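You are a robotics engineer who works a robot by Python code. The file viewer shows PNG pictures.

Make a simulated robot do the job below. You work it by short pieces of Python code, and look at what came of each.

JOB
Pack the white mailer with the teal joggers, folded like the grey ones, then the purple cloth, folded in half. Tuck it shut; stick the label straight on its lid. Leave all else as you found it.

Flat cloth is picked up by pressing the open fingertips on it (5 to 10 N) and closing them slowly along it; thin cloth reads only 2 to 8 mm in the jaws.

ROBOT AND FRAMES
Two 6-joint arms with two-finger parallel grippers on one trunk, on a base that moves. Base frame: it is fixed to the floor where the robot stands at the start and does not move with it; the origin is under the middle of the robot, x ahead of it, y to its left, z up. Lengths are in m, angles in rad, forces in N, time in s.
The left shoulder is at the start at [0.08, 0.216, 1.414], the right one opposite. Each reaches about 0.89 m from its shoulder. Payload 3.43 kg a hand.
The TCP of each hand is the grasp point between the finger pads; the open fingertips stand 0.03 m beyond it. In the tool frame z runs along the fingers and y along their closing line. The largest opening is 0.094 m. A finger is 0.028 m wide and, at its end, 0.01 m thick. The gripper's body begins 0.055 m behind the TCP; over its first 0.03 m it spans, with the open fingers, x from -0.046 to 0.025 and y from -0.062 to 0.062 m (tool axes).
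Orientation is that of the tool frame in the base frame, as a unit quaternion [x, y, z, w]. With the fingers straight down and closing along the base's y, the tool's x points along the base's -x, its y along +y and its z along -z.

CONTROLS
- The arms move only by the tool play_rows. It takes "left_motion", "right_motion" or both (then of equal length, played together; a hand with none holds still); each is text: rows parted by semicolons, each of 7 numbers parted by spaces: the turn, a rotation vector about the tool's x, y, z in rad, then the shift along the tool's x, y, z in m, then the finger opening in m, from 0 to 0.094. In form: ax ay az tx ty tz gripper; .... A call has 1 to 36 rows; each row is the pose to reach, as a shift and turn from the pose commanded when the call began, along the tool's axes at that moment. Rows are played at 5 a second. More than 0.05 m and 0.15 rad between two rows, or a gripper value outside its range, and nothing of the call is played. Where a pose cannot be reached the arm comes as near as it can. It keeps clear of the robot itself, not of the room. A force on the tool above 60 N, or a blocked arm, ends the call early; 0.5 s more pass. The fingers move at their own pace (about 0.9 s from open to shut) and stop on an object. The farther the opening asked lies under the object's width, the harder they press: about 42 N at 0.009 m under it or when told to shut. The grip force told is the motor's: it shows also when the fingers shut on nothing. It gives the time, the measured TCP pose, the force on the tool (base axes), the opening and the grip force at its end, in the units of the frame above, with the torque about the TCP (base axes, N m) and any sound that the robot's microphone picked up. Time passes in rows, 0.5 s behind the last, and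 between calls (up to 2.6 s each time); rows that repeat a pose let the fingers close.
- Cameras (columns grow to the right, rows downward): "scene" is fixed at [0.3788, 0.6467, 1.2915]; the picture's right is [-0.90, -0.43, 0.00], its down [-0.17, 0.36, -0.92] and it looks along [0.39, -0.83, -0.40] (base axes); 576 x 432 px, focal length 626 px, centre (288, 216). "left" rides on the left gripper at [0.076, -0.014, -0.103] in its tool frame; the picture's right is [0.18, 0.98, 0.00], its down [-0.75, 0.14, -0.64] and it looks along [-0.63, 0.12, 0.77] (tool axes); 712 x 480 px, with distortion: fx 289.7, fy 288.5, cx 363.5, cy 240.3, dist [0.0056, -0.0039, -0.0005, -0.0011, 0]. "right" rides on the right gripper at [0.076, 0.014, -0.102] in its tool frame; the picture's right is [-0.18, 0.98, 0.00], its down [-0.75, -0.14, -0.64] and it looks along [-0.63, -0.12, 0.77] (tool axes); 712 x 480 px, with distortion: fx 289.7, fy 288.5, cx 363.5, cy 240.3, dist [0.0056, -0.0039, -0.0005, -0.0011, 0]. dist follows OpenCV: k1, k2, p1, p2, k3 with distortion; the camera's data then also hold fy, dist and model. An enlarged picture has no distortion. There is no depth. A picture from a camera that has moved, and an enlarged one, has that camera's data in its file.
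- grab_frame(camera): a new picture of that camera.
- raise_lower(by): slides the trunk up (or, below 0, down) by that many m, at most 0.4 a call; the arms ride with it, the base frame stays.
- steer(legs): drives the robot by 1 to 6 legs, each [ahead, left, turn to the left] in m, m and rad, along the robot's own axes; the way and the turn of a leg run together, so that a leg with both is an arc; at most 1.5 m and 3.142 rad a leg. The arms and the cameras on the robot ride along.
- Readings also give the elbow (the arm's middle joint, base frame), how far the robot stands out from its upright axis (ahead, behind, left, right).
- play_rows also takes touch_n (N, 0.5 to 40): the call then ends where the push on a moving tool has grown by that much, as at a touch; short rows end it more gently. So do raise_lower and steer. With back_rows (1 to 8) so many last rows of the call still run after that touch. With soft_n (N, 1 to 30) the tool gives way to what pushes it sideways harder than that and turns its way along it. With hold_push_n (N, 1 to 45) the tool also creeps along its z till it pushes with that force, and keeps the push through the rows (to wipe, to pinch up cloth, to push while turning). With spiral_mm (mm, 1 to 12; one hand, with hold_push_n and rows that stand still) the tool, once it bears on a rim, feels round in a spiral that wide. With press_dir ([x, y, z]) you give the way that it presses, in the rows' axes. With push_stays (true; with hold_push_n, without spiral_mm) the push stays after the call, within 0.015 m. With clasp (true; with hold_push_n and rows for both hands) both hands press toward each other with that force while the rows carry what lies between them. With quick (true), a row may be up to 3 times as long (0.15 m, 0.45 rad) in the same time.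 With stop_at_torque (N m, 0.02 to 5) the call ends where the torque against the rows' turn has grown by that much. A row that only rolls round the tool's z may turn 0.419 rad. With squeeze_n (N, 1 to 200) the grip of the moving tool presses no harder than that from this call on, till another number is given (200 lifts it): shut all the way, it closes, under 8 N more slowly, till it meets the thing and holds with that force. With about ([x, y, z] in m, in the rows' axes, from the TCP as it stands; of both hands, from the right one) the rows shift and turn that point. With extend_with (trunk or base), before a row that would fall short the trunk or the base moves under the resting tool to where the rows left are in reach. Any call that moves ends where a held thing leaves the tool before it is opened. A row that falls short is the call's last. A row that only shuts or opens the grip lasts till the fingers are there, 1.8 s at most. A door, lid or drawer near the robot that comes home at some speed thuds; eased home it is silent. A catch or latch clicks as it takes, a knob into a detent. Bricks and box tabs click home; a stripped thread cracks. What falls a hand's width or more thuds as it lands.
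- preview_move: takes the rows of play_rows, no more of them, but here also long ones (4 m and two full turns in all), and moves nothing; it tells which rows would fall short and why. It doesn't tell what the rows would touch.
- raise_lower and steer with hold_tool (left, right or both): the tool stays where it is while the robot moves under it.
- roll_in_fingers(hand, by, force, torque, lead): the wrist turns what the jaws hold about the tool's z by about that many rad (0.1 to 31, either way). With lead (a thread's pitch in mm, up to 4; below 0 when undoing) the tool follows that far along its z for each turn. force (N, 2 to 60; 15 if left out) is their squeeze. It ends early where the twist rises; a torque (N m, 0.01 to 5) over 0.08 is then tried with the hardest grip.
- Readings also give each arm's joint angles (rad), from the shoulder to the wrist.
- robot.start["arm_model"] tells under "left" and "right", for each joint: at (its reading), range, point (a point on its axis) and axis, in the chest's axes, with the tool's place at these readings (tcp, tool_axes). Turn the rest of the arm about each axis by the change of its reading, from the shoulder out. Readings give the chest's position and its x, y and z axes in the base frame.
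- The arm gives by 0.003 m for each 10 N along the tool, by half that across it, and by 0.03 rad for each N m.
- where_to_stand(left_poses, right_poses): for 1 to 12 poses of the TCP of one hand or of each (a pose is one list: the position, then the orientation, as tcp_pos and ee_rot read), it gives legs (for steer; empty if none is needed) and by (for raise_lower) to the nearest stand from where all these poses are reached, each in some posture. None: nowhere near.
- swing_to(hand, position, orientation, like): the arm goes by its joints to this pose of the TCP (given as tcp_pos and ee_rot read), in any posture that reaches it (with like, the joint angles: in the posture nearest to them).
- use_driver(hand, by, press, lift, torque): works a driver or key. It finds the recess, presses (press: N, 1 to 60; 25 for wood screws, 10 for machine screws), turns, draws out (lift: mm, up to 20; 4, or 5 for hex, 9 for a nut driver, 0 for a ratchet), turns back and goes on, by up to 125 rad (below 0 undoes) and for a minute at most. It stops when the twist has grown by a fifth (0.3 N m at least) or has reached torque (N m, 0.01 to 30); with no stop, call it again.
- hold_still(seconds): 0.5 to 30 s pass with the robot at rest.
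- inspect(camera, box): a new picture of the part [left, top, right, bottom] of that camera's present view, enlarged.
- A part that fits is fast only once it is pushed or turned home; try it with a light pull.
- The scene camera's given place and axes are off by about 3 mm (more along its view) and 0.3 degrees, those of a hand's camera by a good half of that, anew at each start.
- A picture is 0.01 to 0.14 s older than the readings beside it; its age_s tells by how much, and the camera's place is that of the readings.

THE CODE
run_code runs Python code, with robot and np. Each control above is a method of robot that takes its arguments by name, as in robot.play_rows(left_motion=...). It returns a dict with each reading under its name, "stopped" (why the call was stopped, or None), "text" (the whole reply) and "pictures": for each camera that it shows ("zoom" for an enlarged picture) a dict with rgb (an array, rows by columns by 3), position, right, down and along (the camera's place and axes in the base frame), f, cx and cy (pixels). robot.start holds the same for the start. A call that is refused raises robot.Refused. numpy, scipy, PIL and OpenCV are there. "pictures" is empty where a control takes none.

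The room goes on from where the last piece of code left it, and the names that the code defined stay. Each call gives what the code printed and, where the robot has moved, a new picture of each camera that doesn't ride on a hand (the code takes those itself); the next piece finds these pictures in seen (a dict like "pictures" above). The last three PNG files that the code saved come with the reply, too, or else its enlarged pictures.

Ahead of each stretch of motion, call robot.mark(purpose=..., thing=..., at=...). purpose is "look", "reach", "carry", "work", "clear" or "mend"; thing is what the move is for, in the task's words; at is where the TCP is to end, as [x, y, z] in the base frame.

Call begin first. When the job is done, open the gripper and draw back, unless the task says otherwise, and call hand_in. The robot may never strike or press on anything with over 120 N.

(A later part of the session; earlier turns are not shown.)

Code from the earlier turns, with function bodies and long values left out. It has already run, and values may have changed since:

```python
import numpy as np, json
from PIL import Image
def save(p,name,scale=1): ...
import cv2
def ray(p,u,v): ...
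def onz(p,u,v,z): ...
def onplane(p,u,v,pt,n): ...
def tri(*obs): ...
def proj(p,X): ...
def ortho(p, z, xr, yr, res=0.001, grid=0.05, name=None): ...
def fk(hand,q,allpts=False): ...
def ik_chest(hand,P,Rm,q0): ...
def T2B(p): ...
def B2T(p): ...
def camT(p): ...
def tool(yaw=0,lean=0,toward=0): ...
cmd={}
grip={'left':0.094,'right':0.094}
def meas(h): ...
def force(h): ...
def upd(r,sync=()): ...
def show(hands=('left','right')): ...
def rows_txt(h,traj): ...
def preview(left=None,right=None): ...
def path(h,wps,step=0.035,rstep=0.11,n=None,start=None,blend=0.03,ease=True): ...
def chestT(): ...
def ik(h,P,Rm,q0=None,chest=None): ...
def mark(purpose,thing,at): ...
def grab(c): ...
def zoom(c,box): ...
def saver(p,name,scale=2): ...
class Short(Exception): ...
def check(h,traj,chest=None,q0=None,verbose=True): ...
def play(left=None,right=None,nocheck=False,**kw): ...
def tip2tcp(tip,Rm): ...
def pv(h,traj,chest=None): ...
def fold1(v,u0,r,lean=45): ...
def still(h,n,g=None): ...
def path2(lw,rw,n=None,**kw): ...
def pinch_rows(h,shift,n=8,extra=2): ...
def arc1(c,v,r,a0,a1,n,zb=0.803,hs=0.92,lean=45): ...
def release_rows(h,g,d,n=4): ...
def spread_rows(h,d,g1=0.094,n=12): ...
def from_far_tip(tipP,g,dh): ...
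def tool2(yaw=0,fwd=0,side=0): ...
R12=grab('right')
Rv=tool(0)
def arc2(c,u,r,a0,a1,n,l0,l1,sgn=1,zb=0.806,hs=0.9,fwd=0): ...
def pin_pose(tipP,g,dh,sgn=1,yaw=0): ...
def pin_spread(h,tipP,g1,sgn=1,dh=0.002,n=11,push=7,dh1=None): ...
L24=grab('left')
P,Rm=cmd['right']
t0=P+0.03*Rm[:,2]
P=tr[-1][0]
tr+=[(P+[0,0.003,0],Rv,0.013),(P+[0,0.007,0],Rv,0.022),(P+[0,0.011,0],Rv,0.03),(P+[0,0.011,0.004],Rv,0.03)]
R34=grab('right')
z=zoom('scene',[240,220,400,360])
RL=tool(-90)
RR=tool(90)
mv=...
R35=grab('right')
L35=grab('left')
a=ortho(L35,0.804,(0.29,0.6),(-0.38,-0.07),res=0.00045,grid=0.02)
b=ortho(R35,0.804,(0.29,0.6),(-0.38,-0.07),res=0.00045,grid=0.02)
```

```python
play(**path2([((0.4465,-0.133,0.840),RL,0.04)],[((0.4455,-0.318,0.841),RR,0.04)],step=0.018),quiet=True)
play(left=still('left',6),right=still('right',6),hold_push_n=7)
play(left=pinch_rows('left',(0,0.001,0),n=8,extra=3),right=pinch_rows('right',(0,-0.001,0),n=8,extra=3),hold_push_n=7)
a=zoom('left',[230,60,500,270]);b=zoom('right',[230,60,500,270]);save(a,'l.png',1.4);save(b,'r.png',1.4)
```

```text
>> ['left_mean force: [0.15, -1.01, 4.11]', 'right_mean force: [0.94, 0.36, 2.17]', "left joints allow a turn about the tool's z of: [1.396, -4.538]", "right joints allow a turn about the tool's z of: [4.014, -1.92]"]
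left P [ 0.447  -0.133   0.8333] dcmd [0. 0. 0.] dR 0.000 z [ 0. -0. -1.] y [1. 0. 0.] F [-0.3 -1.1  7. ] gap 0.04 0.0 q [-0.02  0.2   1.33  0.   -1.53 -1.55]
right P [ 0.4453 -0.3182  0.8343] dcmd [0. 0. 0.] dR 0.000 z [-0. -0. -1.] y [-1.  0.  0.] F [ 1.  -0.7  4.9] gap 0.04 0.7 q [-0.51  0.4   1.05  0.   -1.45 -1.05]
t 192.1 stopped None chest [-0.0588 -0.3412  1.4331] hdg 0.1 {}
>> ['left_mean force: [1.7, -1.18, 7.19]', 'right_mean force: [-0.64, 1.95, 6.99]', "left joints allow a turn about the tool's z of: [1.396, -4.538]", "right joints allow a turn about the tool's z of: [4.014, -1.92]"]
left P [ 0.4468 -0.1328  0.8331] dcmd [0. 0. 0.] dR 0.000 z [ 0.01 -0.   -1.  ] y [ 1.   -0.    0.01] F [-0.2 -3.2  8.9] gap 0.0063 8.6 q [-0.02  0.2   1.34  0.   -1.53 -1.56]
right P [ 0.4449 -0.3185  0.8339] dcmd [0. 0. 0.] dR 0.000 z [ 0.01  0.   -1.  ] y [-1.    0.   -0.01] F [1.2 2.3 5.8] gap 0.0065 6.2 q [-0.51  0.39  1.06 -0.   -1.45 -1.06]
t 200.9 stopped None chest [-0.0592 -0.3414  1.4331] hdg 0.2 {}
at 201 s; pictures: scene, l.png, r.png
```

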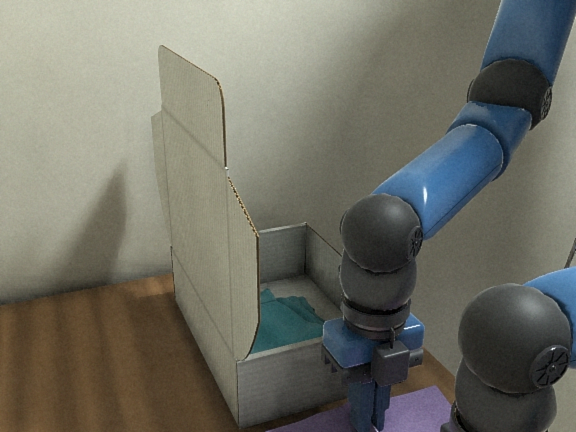

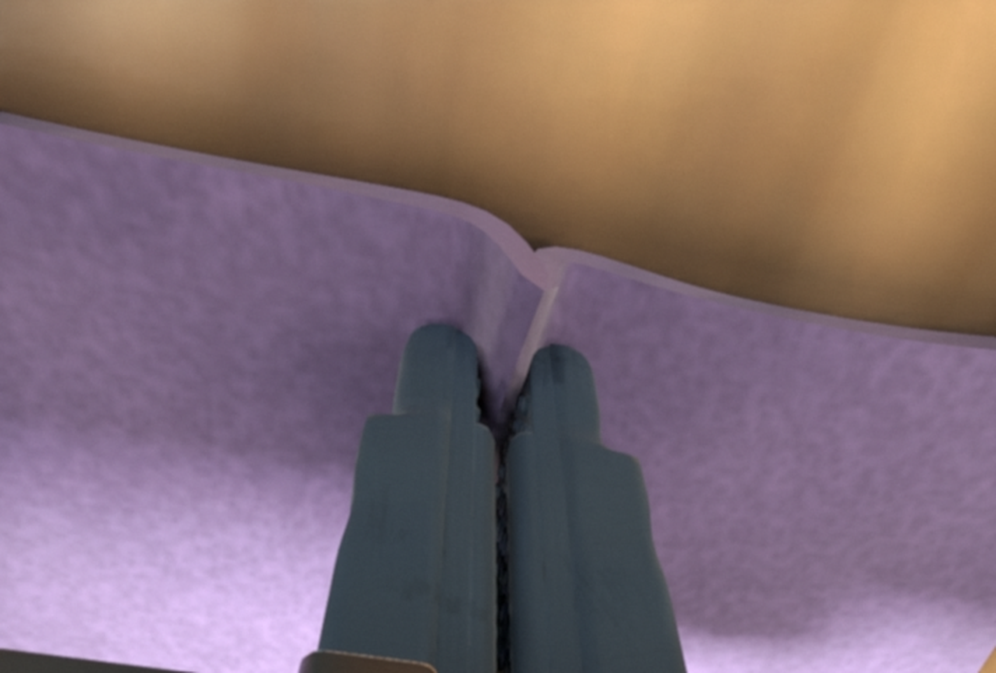

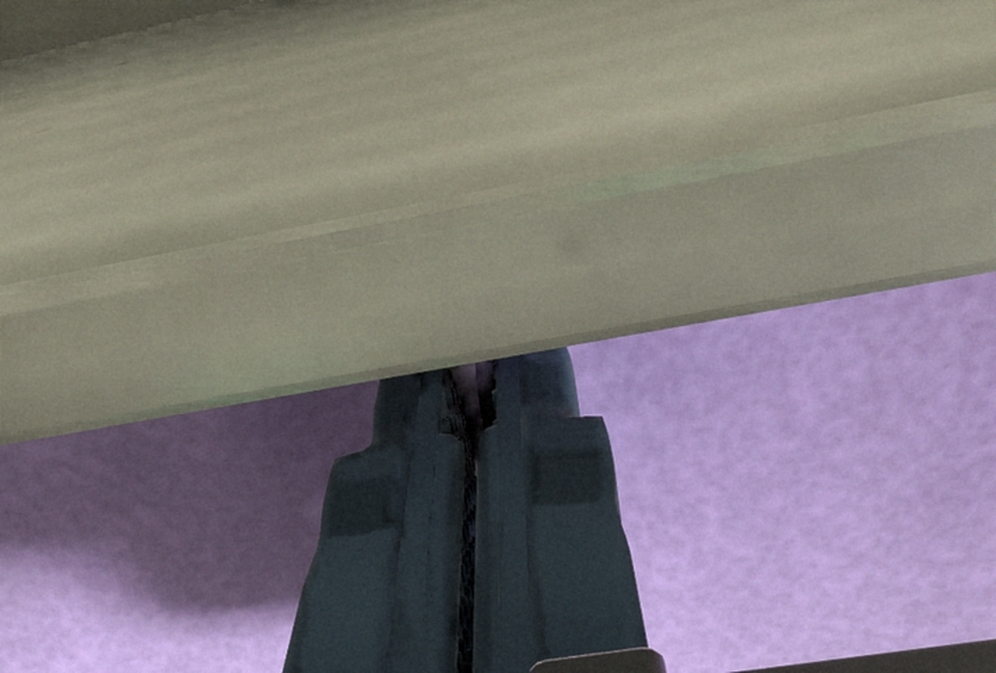

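```python
for h in('left','right'): cmd[h]=meas(h)
def both(tips,dv,**kw):
    """tips: list of (u,z,lean,shift); left tip at v=-0.133+shift, right at -0.3185+shift"""
    lw=[(tip2tcp((u,-0.1325+s,z),tool2(-90,l,0)),tool2(-90,l,0),0) for u,z,l,s in tips]
    rw=[(tip2tcp((u,-0.3188+s,z),tool2(90,l,0)),tool2(90,l,0),0) for u,z,l,s in tips]
    return lw,rw
up=[(0.446,0.90,3,0),(0.455,1.02,18,0)]
over=[(0.47,1.02,20,-0.20),(0.51,1.0,24,-0.292),(0.532,0.945,25,-0.292)]
lay=[(0.515,0.925,25,-0.292),(0.47,0.88,22,-0.292),(0.412,0.843,15,-0.292)]
lw,rw=both(up+over+lay,0);mvall=path2(lw,rw)
check('left',mvall['left']);check('right',mvall['right']);preview(**mvall)
```

```text
left n 23 err 0.0000 margins [1.13 1.28 0.49 2.61 0.11 1.45] maxdq 0.13 elbow [ 0.1  -0.24  1.08] [ 0.17 -0.13  1.12]
right n 23 err 0.0000 margins [1.3  1.09 0.53 2.69 0.12 1.27] maxdq 0.13 elbow [ 0.04 -0.57  1.07] [ 0.17 -0.47  1.11]
every row is in reach
at 201 s; pictures: scene
```

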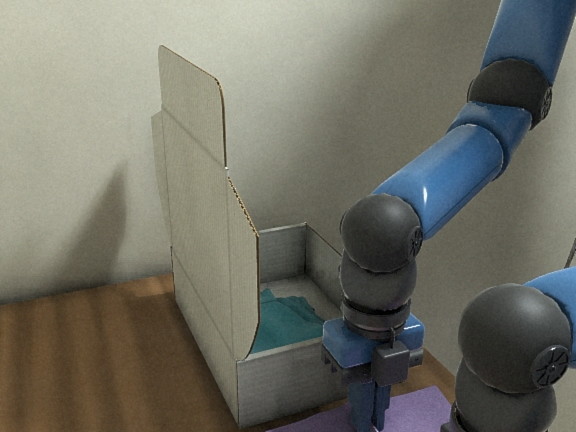

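```python
mark('carry','purple cloth',(0.405,-0.61,0.87))
lw,rw=both(up,0)
play(**path2(lw,rw,step=0.022))
z=zoom('scene',[230,150,530,400]);save(z,'s.png',2)
L36=grab('left');save(L36,'l.png',1.5)
```

```text
>> ["left joints allow a turn about the tool's z of: [1.396, -4.538]", "right joints allow a turn about the tool's z of: [4.014, -1.92]"]
left P [ 0.4469 -0.132   1.0445] dcmd [ 0.0012  0.0005 -0.004 ] dR 0.011 z [ 0.3  -0.   -0.95] y [ 0.95 -0.    0.3 ] F [-1.1 -2.9 -1. ] gap 0.0057 6.7 q [-0.02  0.14  2.08 -0.   -1.91 -1.56]
right P [ 0.4484 -0.3186  1.045 ] dcmd [ 0.0027  0.0002 -0.0035] dR 0.012 z [ 0.3  -0.   -0.95] y [-0.95  0.   -0.3 ] F [3.1 0.3 0.7] gap 0.006 4.4 q [-0.58  0.32  1.83 -0.18 -1.88 -1.07]
t 203.7 stopped None chest [-0.0574 -0.3407  1.4331] hdg 0.2 {}
at 205 s; pictures: scene, s.png, l.png
```

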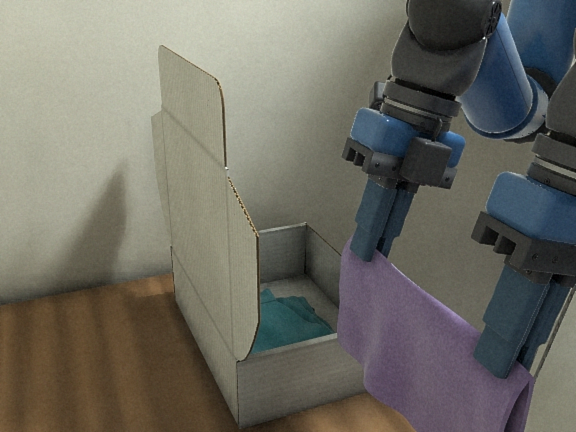

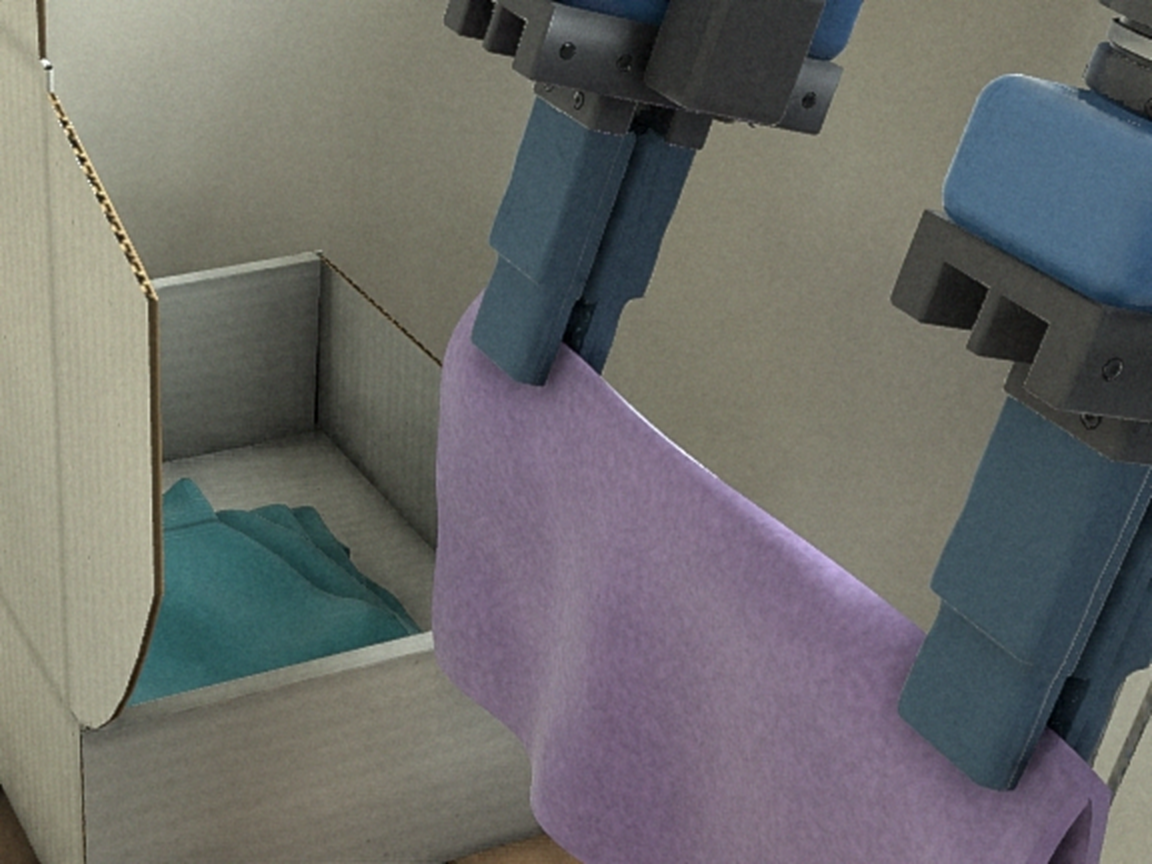

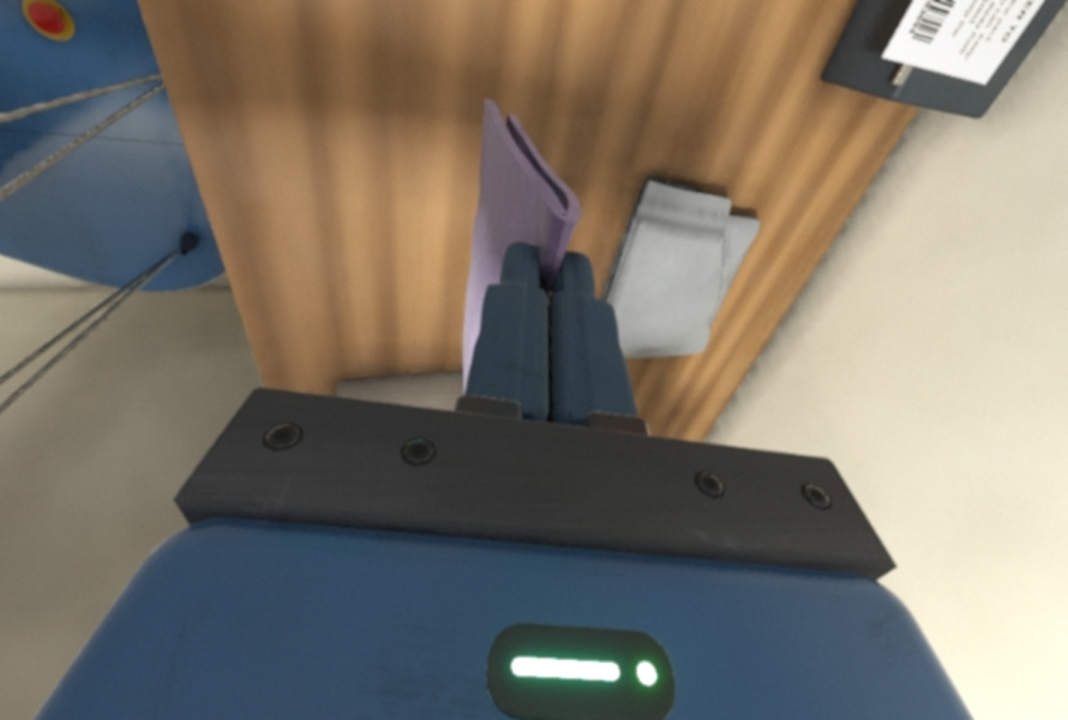

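```python
print(onplane(z,440/2,660/2,(0.462,0,0),(1,0,0)),onplane(z,540/2,825/2,(0.462,0,0),(1,0,0)),onplane(L36,490/1.5,100/1.5,(0,-0.10,0),(0,1,0)))
for h in('left','right'): cmd[h]=meas(h)
over=[(0.462,1.038,22,-0.03),(0.475,1.038,23,-0.24),(0.51,1.02,24,-0.292),(0.532,0.957,25,-0.292)]
lw,rw=both(over,0);mv=path2(lw,rw,step=0.025,blend=0.015)
check('left',mv['left']);check('right',mv['right'])
play(**mv)
z=zoom('scene',[220,190,440,400]);save(z,'s.png',2)
L37=grab('left');save(L37,'l.png',1.5);R37=grab('right');save(R37,'r.png',1.5)
```

```text
[ 0.462  -0.349   0.8985] [ 0.462  -0.2845  0.8825] [ 0.4588 -0.1     0.8952]
left n 17 err 0.0000 margins [1.22 1.29 0.45 2.61 0.1  1.46] maxdq 0.1 elbow [ 0.11 -0.24  1.08] [ 0.18 -0.13  1.12]
right n 17 err 0.0000 margins [1.3  1.3  0.46 2.66 0.12 1.31] maxdq 0.08 elbow [ 0.11 -0.57  1.08] [ 0.14 -0.48  1.1 ]
>> ["left joints allow a turn about the tool's z of: [1.92, -3.84]", "right joints allow a turn about the tool's z of: [4.712, -1.222]"]
left P [ 0.5207 -0.424   0.9836] dcmd [ 0.0014  0.0005 -0.0006] dR 0.009 z [ 0.43  0.01 -0.9 ] y [0.9  0.   0.43] F [-2.  -2.4 -0.3] gap 0.0057 6.6 q [-0.63  0.46  1.37 -0.26 -1.47 -0.96]
right P [ 0.5199 -0.6106  0.9839] dcmd [ 0.0006  0.0002 -0.0003] dR 0.004 z [ 0.42 -0.   -0.91] y [-0.91 -0.   -0.42] F [ 1.  -0.2 -0.7] gap 0.006 4.4 q [ 0.13  0.19  1.76  0.06 -1.52 -1.7 ]
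t 208.6 stopped None chest [-0.0576 -0.3408  1.4331] hdg 0.2 {}
at 210 s; pictures: scene, s.png, l.png, r.png
```

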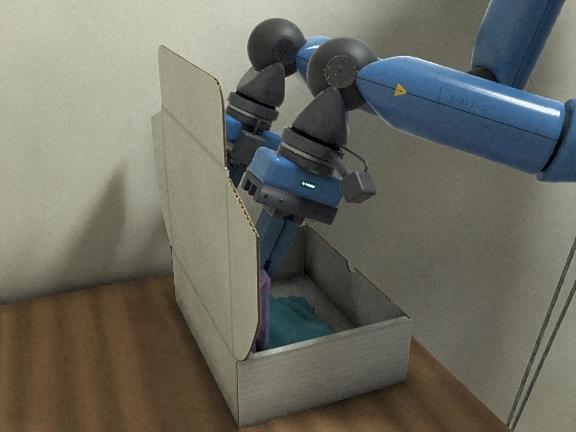

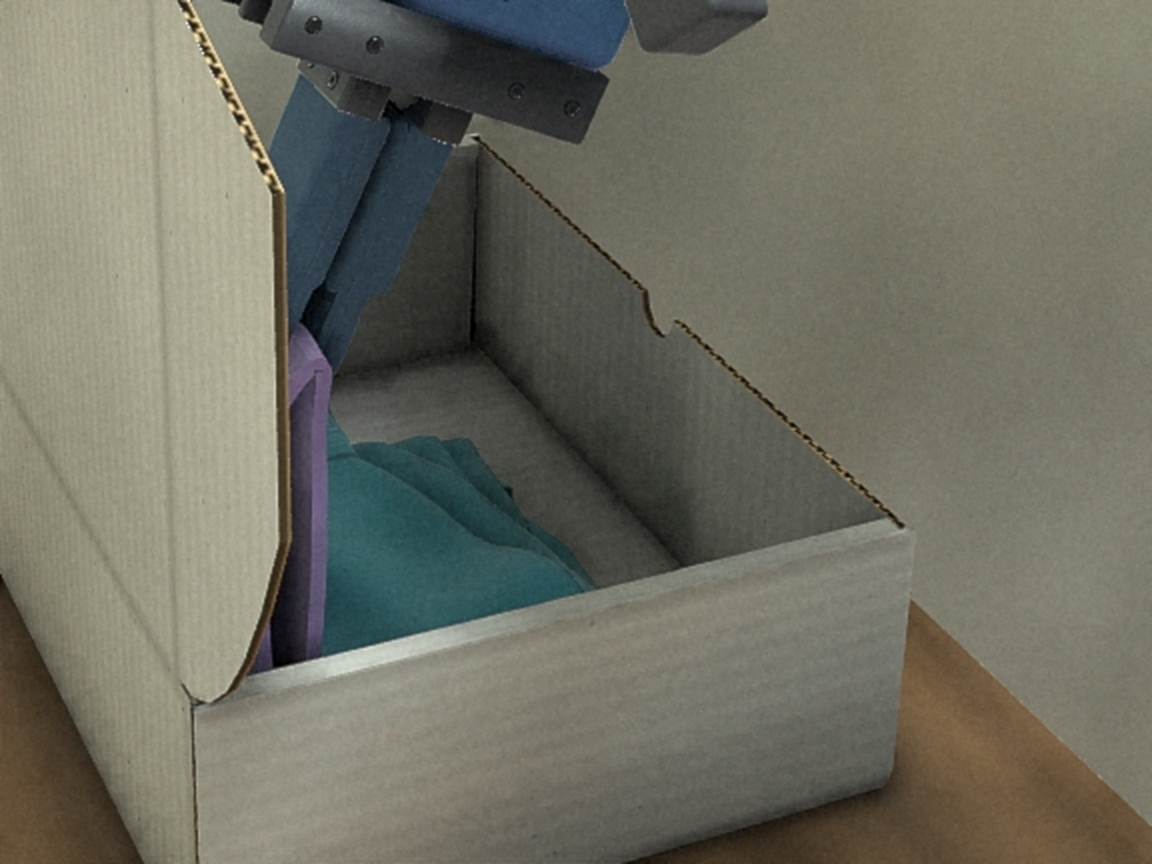

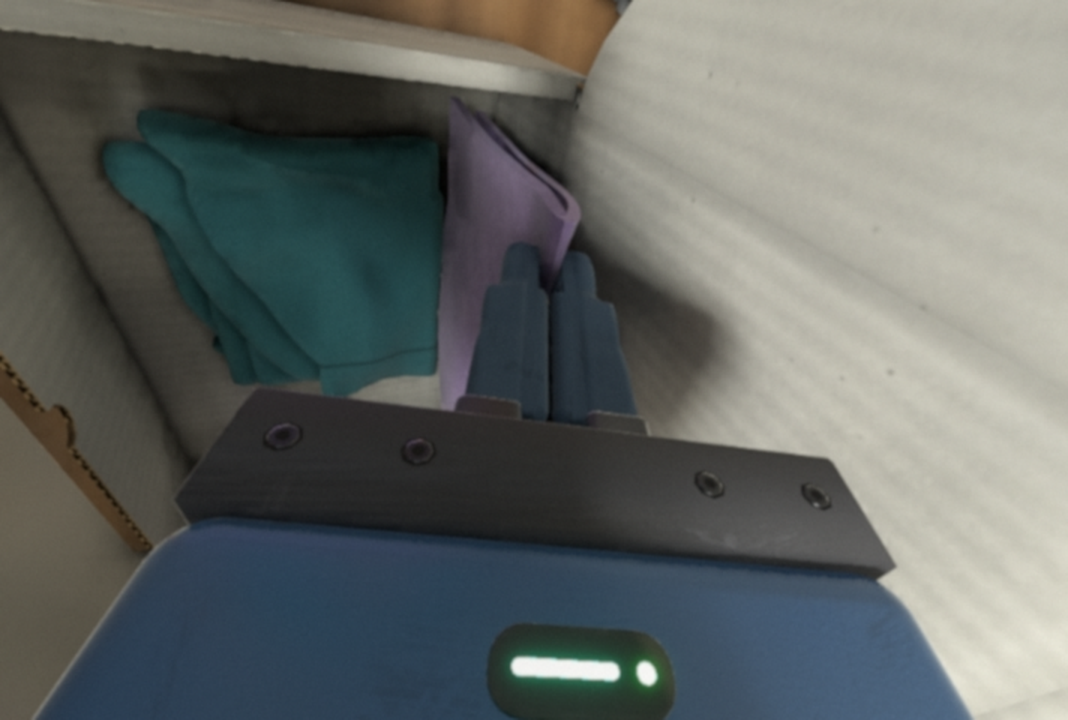

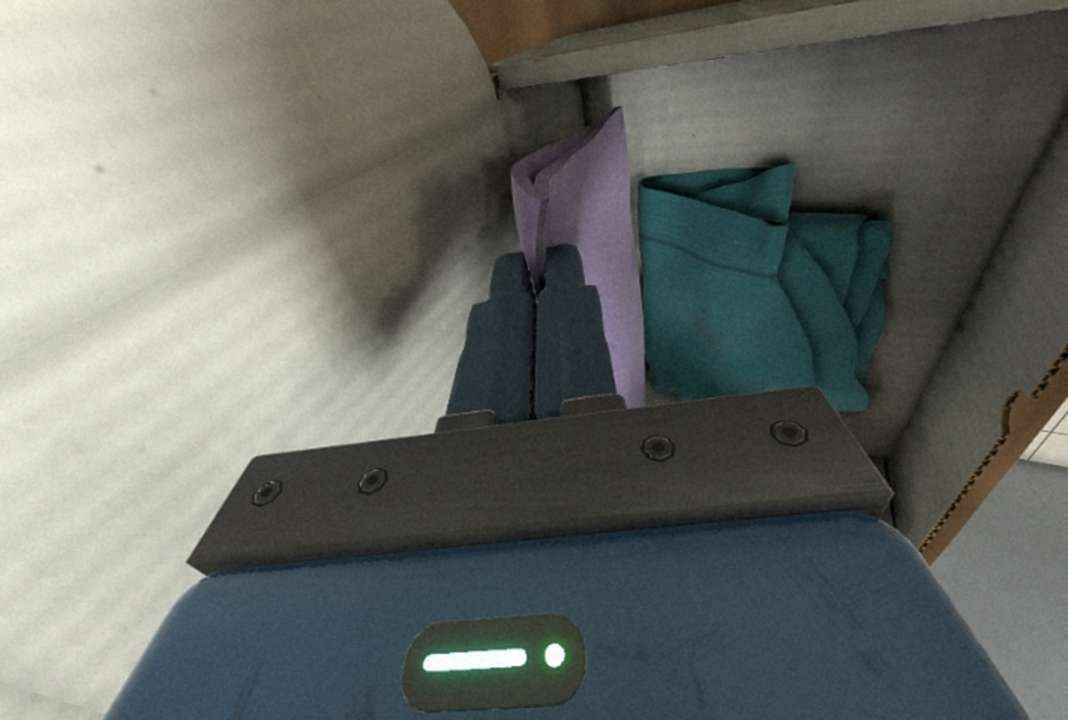

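```python
lay=[(0.529,0.940,25,-0.292),(0.509,0.916,25,-0.292),(0.465,0.872,22,-0.292),(0.418,0.840,15,-0.292)]
lw,rw=both(lay,0);mv=path2(lw,rw,step=0.016,blend=0.008)
play(**mv)
z=zoom('scene',[220,190,440,400]);save(z,'s.png',1.5)
L37=grab('left');save(L37,'l.png',1.5);R37=grab('right');save(R37,'r.png',1.5)
```

```text
>> ["left joints allow a turn about the tool's z of: [2.094, -3.84]", "right joints allow a turn about the tool's z of: [4.712, -1.222]"]
left P [ 0.4118 -0.4242  0.8679] dcmd [ 0.0016  0.0003 -0.0011] dR 0.009 z [ 0.27  0.   -0.96] y [0.96 0.   0.27] F [-1.7 -3.4 -0.1] gap 0.0055 5.6 q [-0.73  0.27  1.33 -0.18 -1.4  -0.83]
right P [ 0.4107 -0.6109  0.8685] dcmd [ 0.0005 -0.0001 -0.0005] dR 0.004 z [ 0.26  0.   -0.97] y [-0.97 -0.   -0.26] F [ 2.   0.7 -1.1] gap 0.006 4.4 q [ 0.16 -0.05  1.73  0.04 -1.42 -1.74]
t 212.5 stopped None chest [-0.0574 -0.3408  1.4331] hdg 0.2 {}
at 212 s; pictures: scene, s.png, l.png, r.png
```

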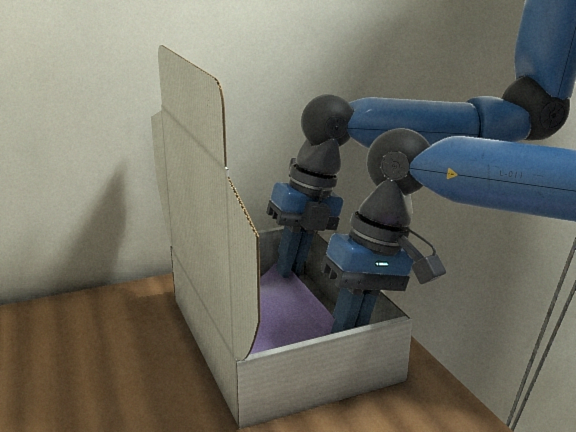

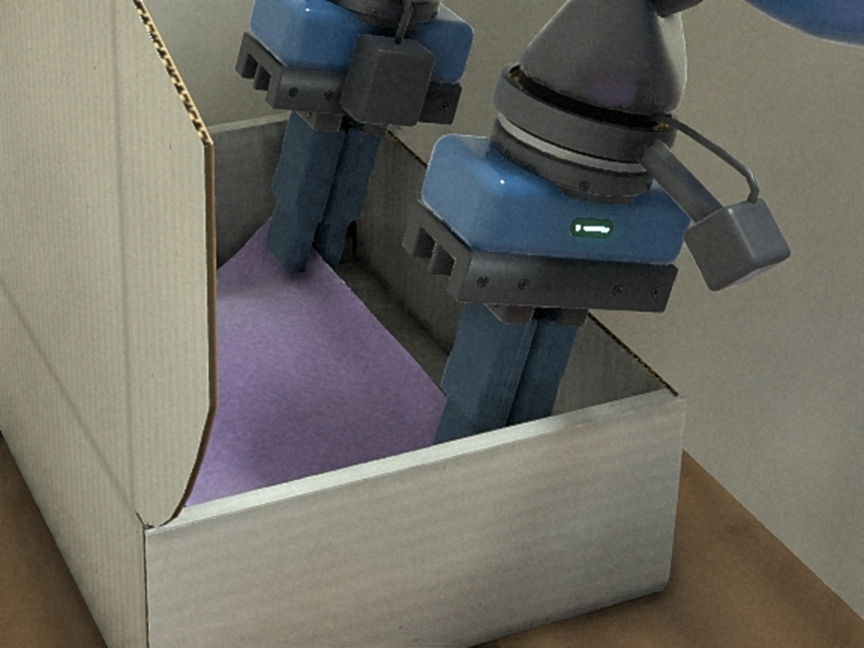

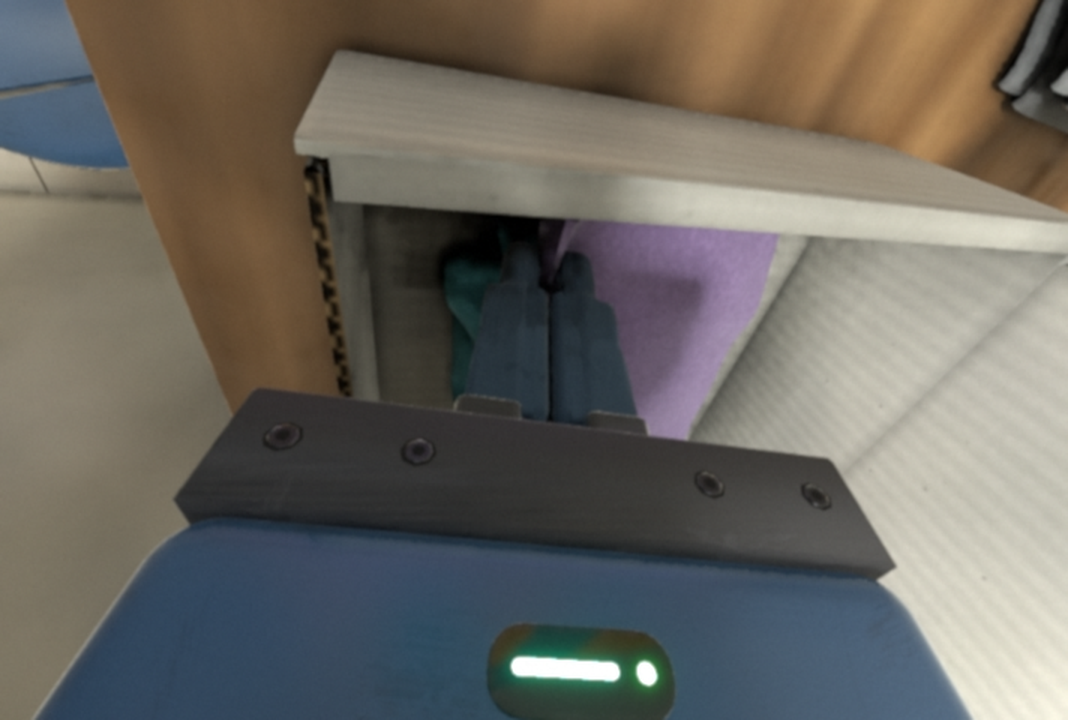

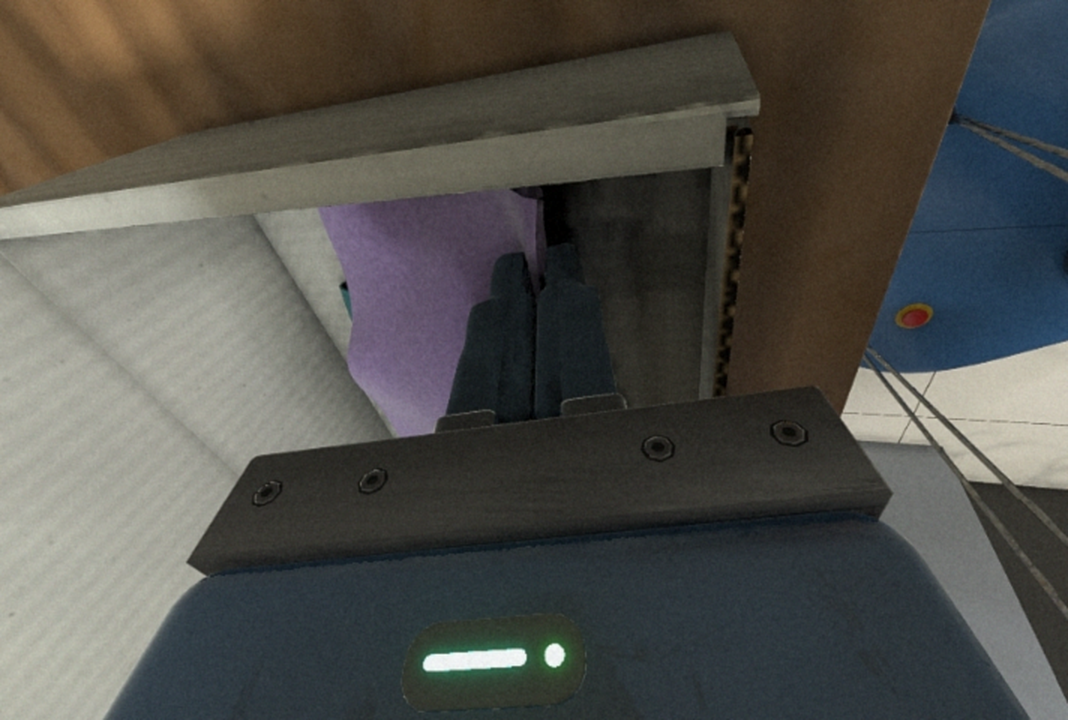

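```python
mark('clear','purple cloth',(0.42,-0.61,0.99))
for h in('left','right'): cmd[h]=meas(h);grip[h]=0.006
def rel(h):
    P,Rm=cmd[h]
    return [(P+[-0.002,0,-0.003],Rm,0.006),(P+[-0.002,0,-0.004],Rm,0.014),(P+[0.0,0,-0.003],Rm,0.022),(P+[0.002,0,0.0],Rm,0.028),(P+[0.002,0,0.008],Rm,0.028),(P+[0.003,0,0.025],Rm,0.028),(P+[0.006,0,0.045],Rm,0.028),(P+[0.008,0,0.055],Rm,0.028)]
play(left=rel('left'),right=rel('right'),quiet=True)
upd(robot.raise_lower(by=0.07),('left','right'));show()
L38=grab('left');R38=grab('right');save(L38,'l.png',1.5);save(R38,'r.png',1.5)
z=zoom('scene',[220,190,440,400]);save(z,'s.png',1.5)
```

```text
left P [ 0.4203 -0.4237  0.9929] dcmd [0. 0. 0.] dR 0.000 z [ 0.27  0.   -0.96] y [0.96 0.   0.27] F [-1.4 -0.8 -1.5] gap 0.0275 0.1 q [-0.72  0.28  1.48 -0.18 -1.56 -0.87]
right P [ 0.4185 -0.611   0.9931] dcmd [0. 0. 0.] dR 0.000 z [ 0.26  0.   -0.97] y [-0.97 -0.   -0.26] F [ 2.3 -0.9 -2. ] gap 0.028 0.1 q [ 0.16 -0.02  1.86  0.04 -1.59 -1.73]
t 216.3 stopped None chest [-0.0576 -0.3409  1.5032] hdg 0.2 {}
at 216 s; pictures: scene, l.png, r.png, s.png
```

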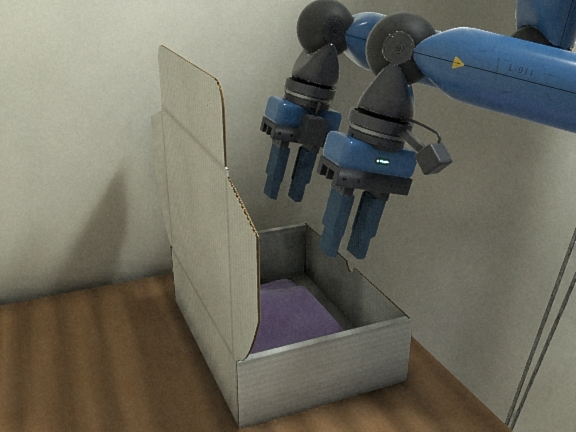

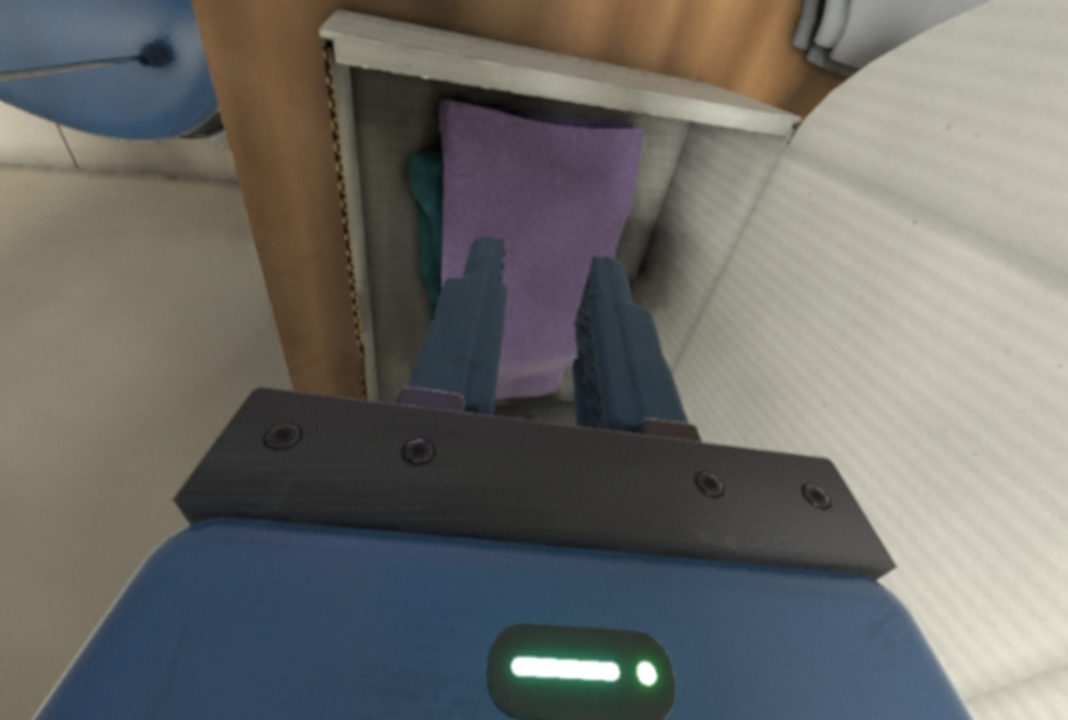

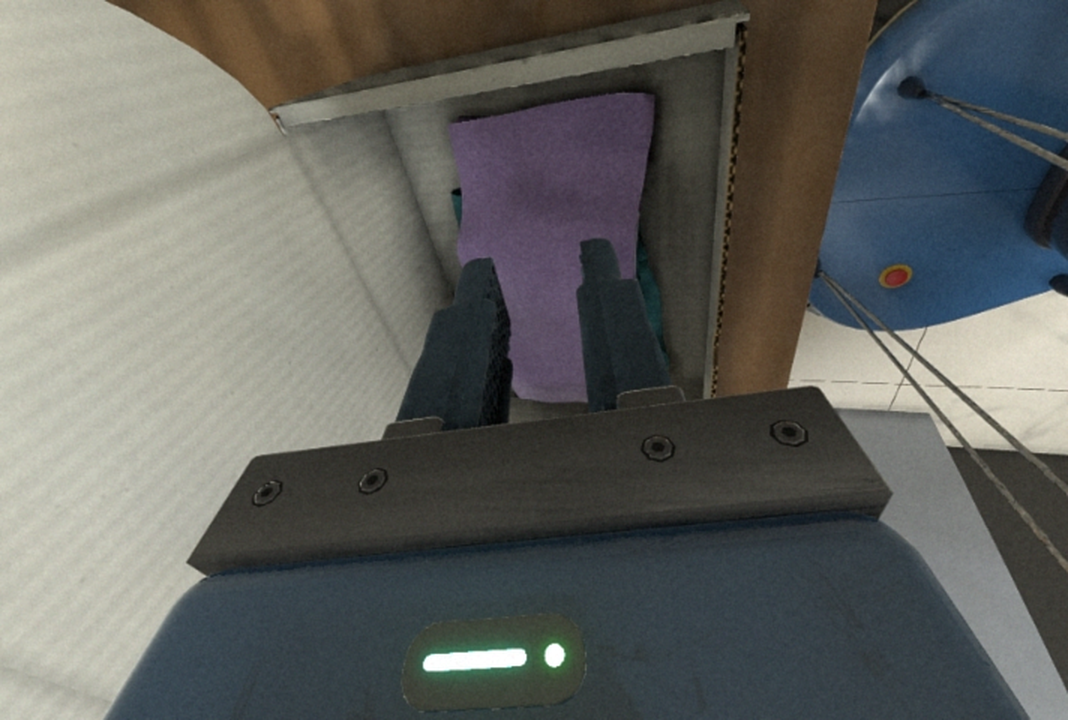

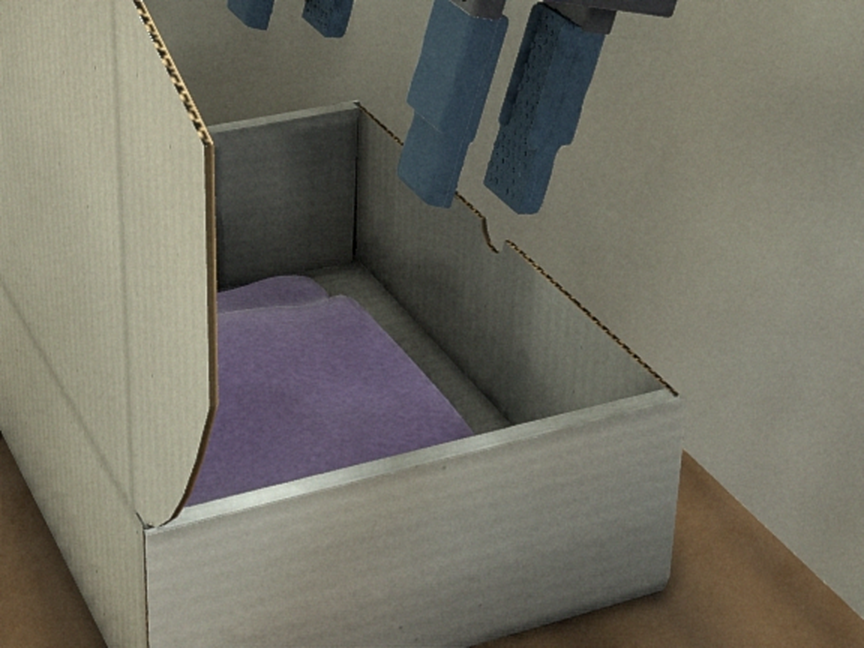

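```python
a=ortho(L38,0.815,(0.34,0.6),(-0.68,-0.35),res=0.0005,grid=0.02);b=ortho(R38,0.815,(0.34,0.6),(-0.68,-0.35),res=0.0005,grid=0.02)
Image.fromarray(np.hstack([a,b])).save('o1.png')
import itertools
def gboxes(h,g):
    sy=-1 if h=='left' else 1;B={}
    for s,nm in((1,'f+'),(-1,'f-')):
        B[nm+'tip']=((-0.014,0.014),tuple(sorted((s*g/2,s*(g/2+0.010)))),(0.008,0.03))
        B[nm]=((-0.015,0.015),tuple(sorted((s*g/2,s*(g/2+0.016)))),(-0.058,0.008))
    B['rail']=((-0.02,0.02),(-0.054,0.054),(-0.076,-0.055))
    B['body']=((-0.025,0.025),(-0.05,0.05),(-0.115,-0.076))
    B['motor']=((-0.047,-0.02),(-0.018,0.018),(-0.105,-0.062))
    B['flange']=((-0.036,0.036),(-0.036,0.036),(-0.175,-0.115))
    B['cam']=((0.066,0.106),(sy*0.016-0.016,sy*0.016+0.016),(-0.133,-0.095))
    B['ball']=((-0.042,0.042),(-0.042,0.042),(-0.25,-0.175))
    return B
def drawbox(im,p,P,Rm,b,sc,col):
    C=np.array(list(itertools.product(*b)));uv=proj(p,P+C@Rm.T)*sc
    for i in range(8):
        for j in range(i+1,8):
            if bin(i^j).count('1')==1: cv2.line(im,tuple(uv[i].round().astype(int)),tuple(uv[j].round().astype(int)),col,1,cv2.LINE_AA)
z=zoom('scene',[240,0,480,270]);im=cv2.resize(z['rgb'].astype(np.uint8),None,fx=2.5,fy=2.5,interpolation=cv2.INTER_CUBIC)
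for h in('left','right'):
    for nm,b in gboxes(h,0.028).items(): drawbox(im,z,*meas(h),b,2.5,(255,255,0) if h=='left' else (255,60,60))
Image.fromarray(im).save('s.png')
```

```text
at 216 s; pictures: o1.png, s.png
```

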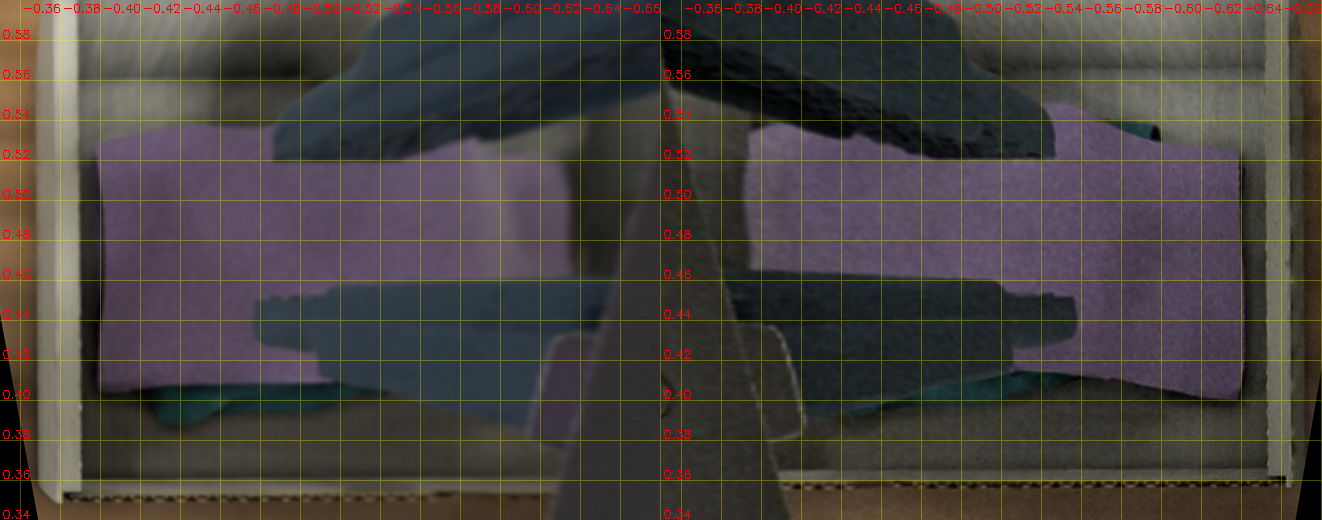

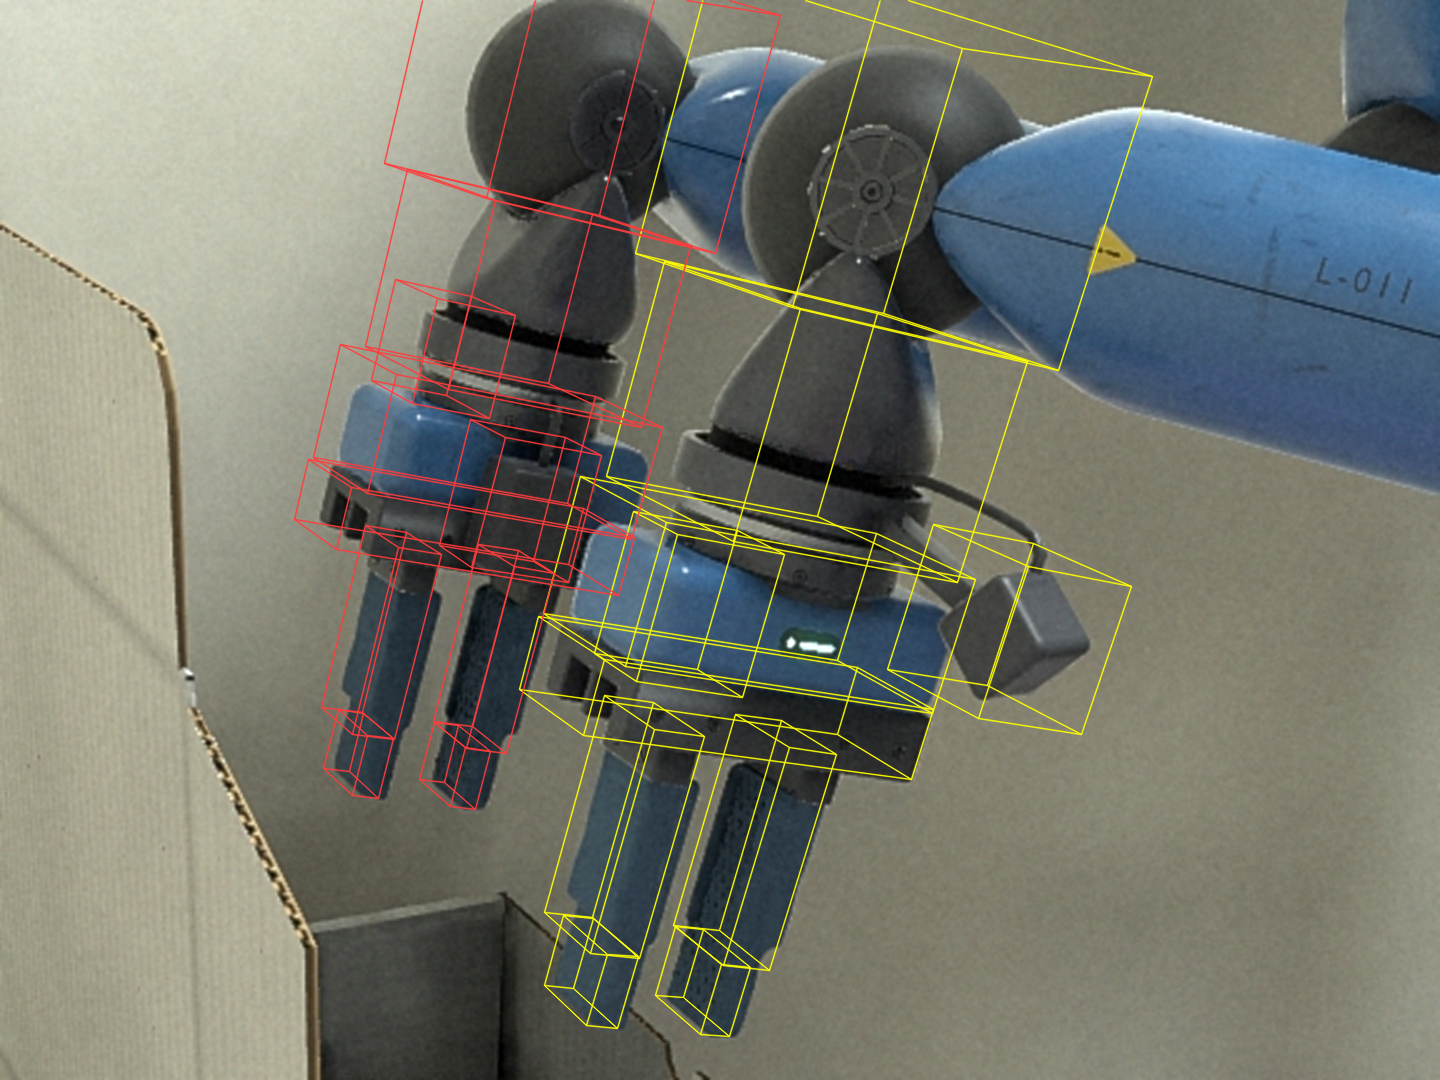

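```python
import inspect as _i
ps=grab('scene'); pl=grab('left'); pr=grab('right')
save(ps,'s0.png',2); save(pl,'l0.png',1.5); save(pr,'r0.png',1.5)
show()
```

```text
left P [ 0.4203 -0.4237  0.9929] dcmd [0. 0. 0.] dR 0.000 z [ 0.27  0.   -0.96] y [0.96 0.   0.27] F [-1.4 -0.8 -1.5] gap 0.0275 0.1 q [-0.72  0.28  1.48 -0.18 -1.56 -0.87]
right P [ 0.4185 -0.611   0.9931] dcmd [0. 0. 0.] dR 0.000 z [ 0.26  0.   -0.97] y [-0.97 -0.   -0.26] F [ 2.3 -0.9 -2. ] gap 0.028 0.1 q [ 0.16 -0.02  1.86  0.04 -1.59 -1.73]
t 216.3 stopped None chest [-0.0576 -0.3409  1.5032] hdg 0.2 {}
at 216 s; pictures: s0.png, l0.png, r0.png
```

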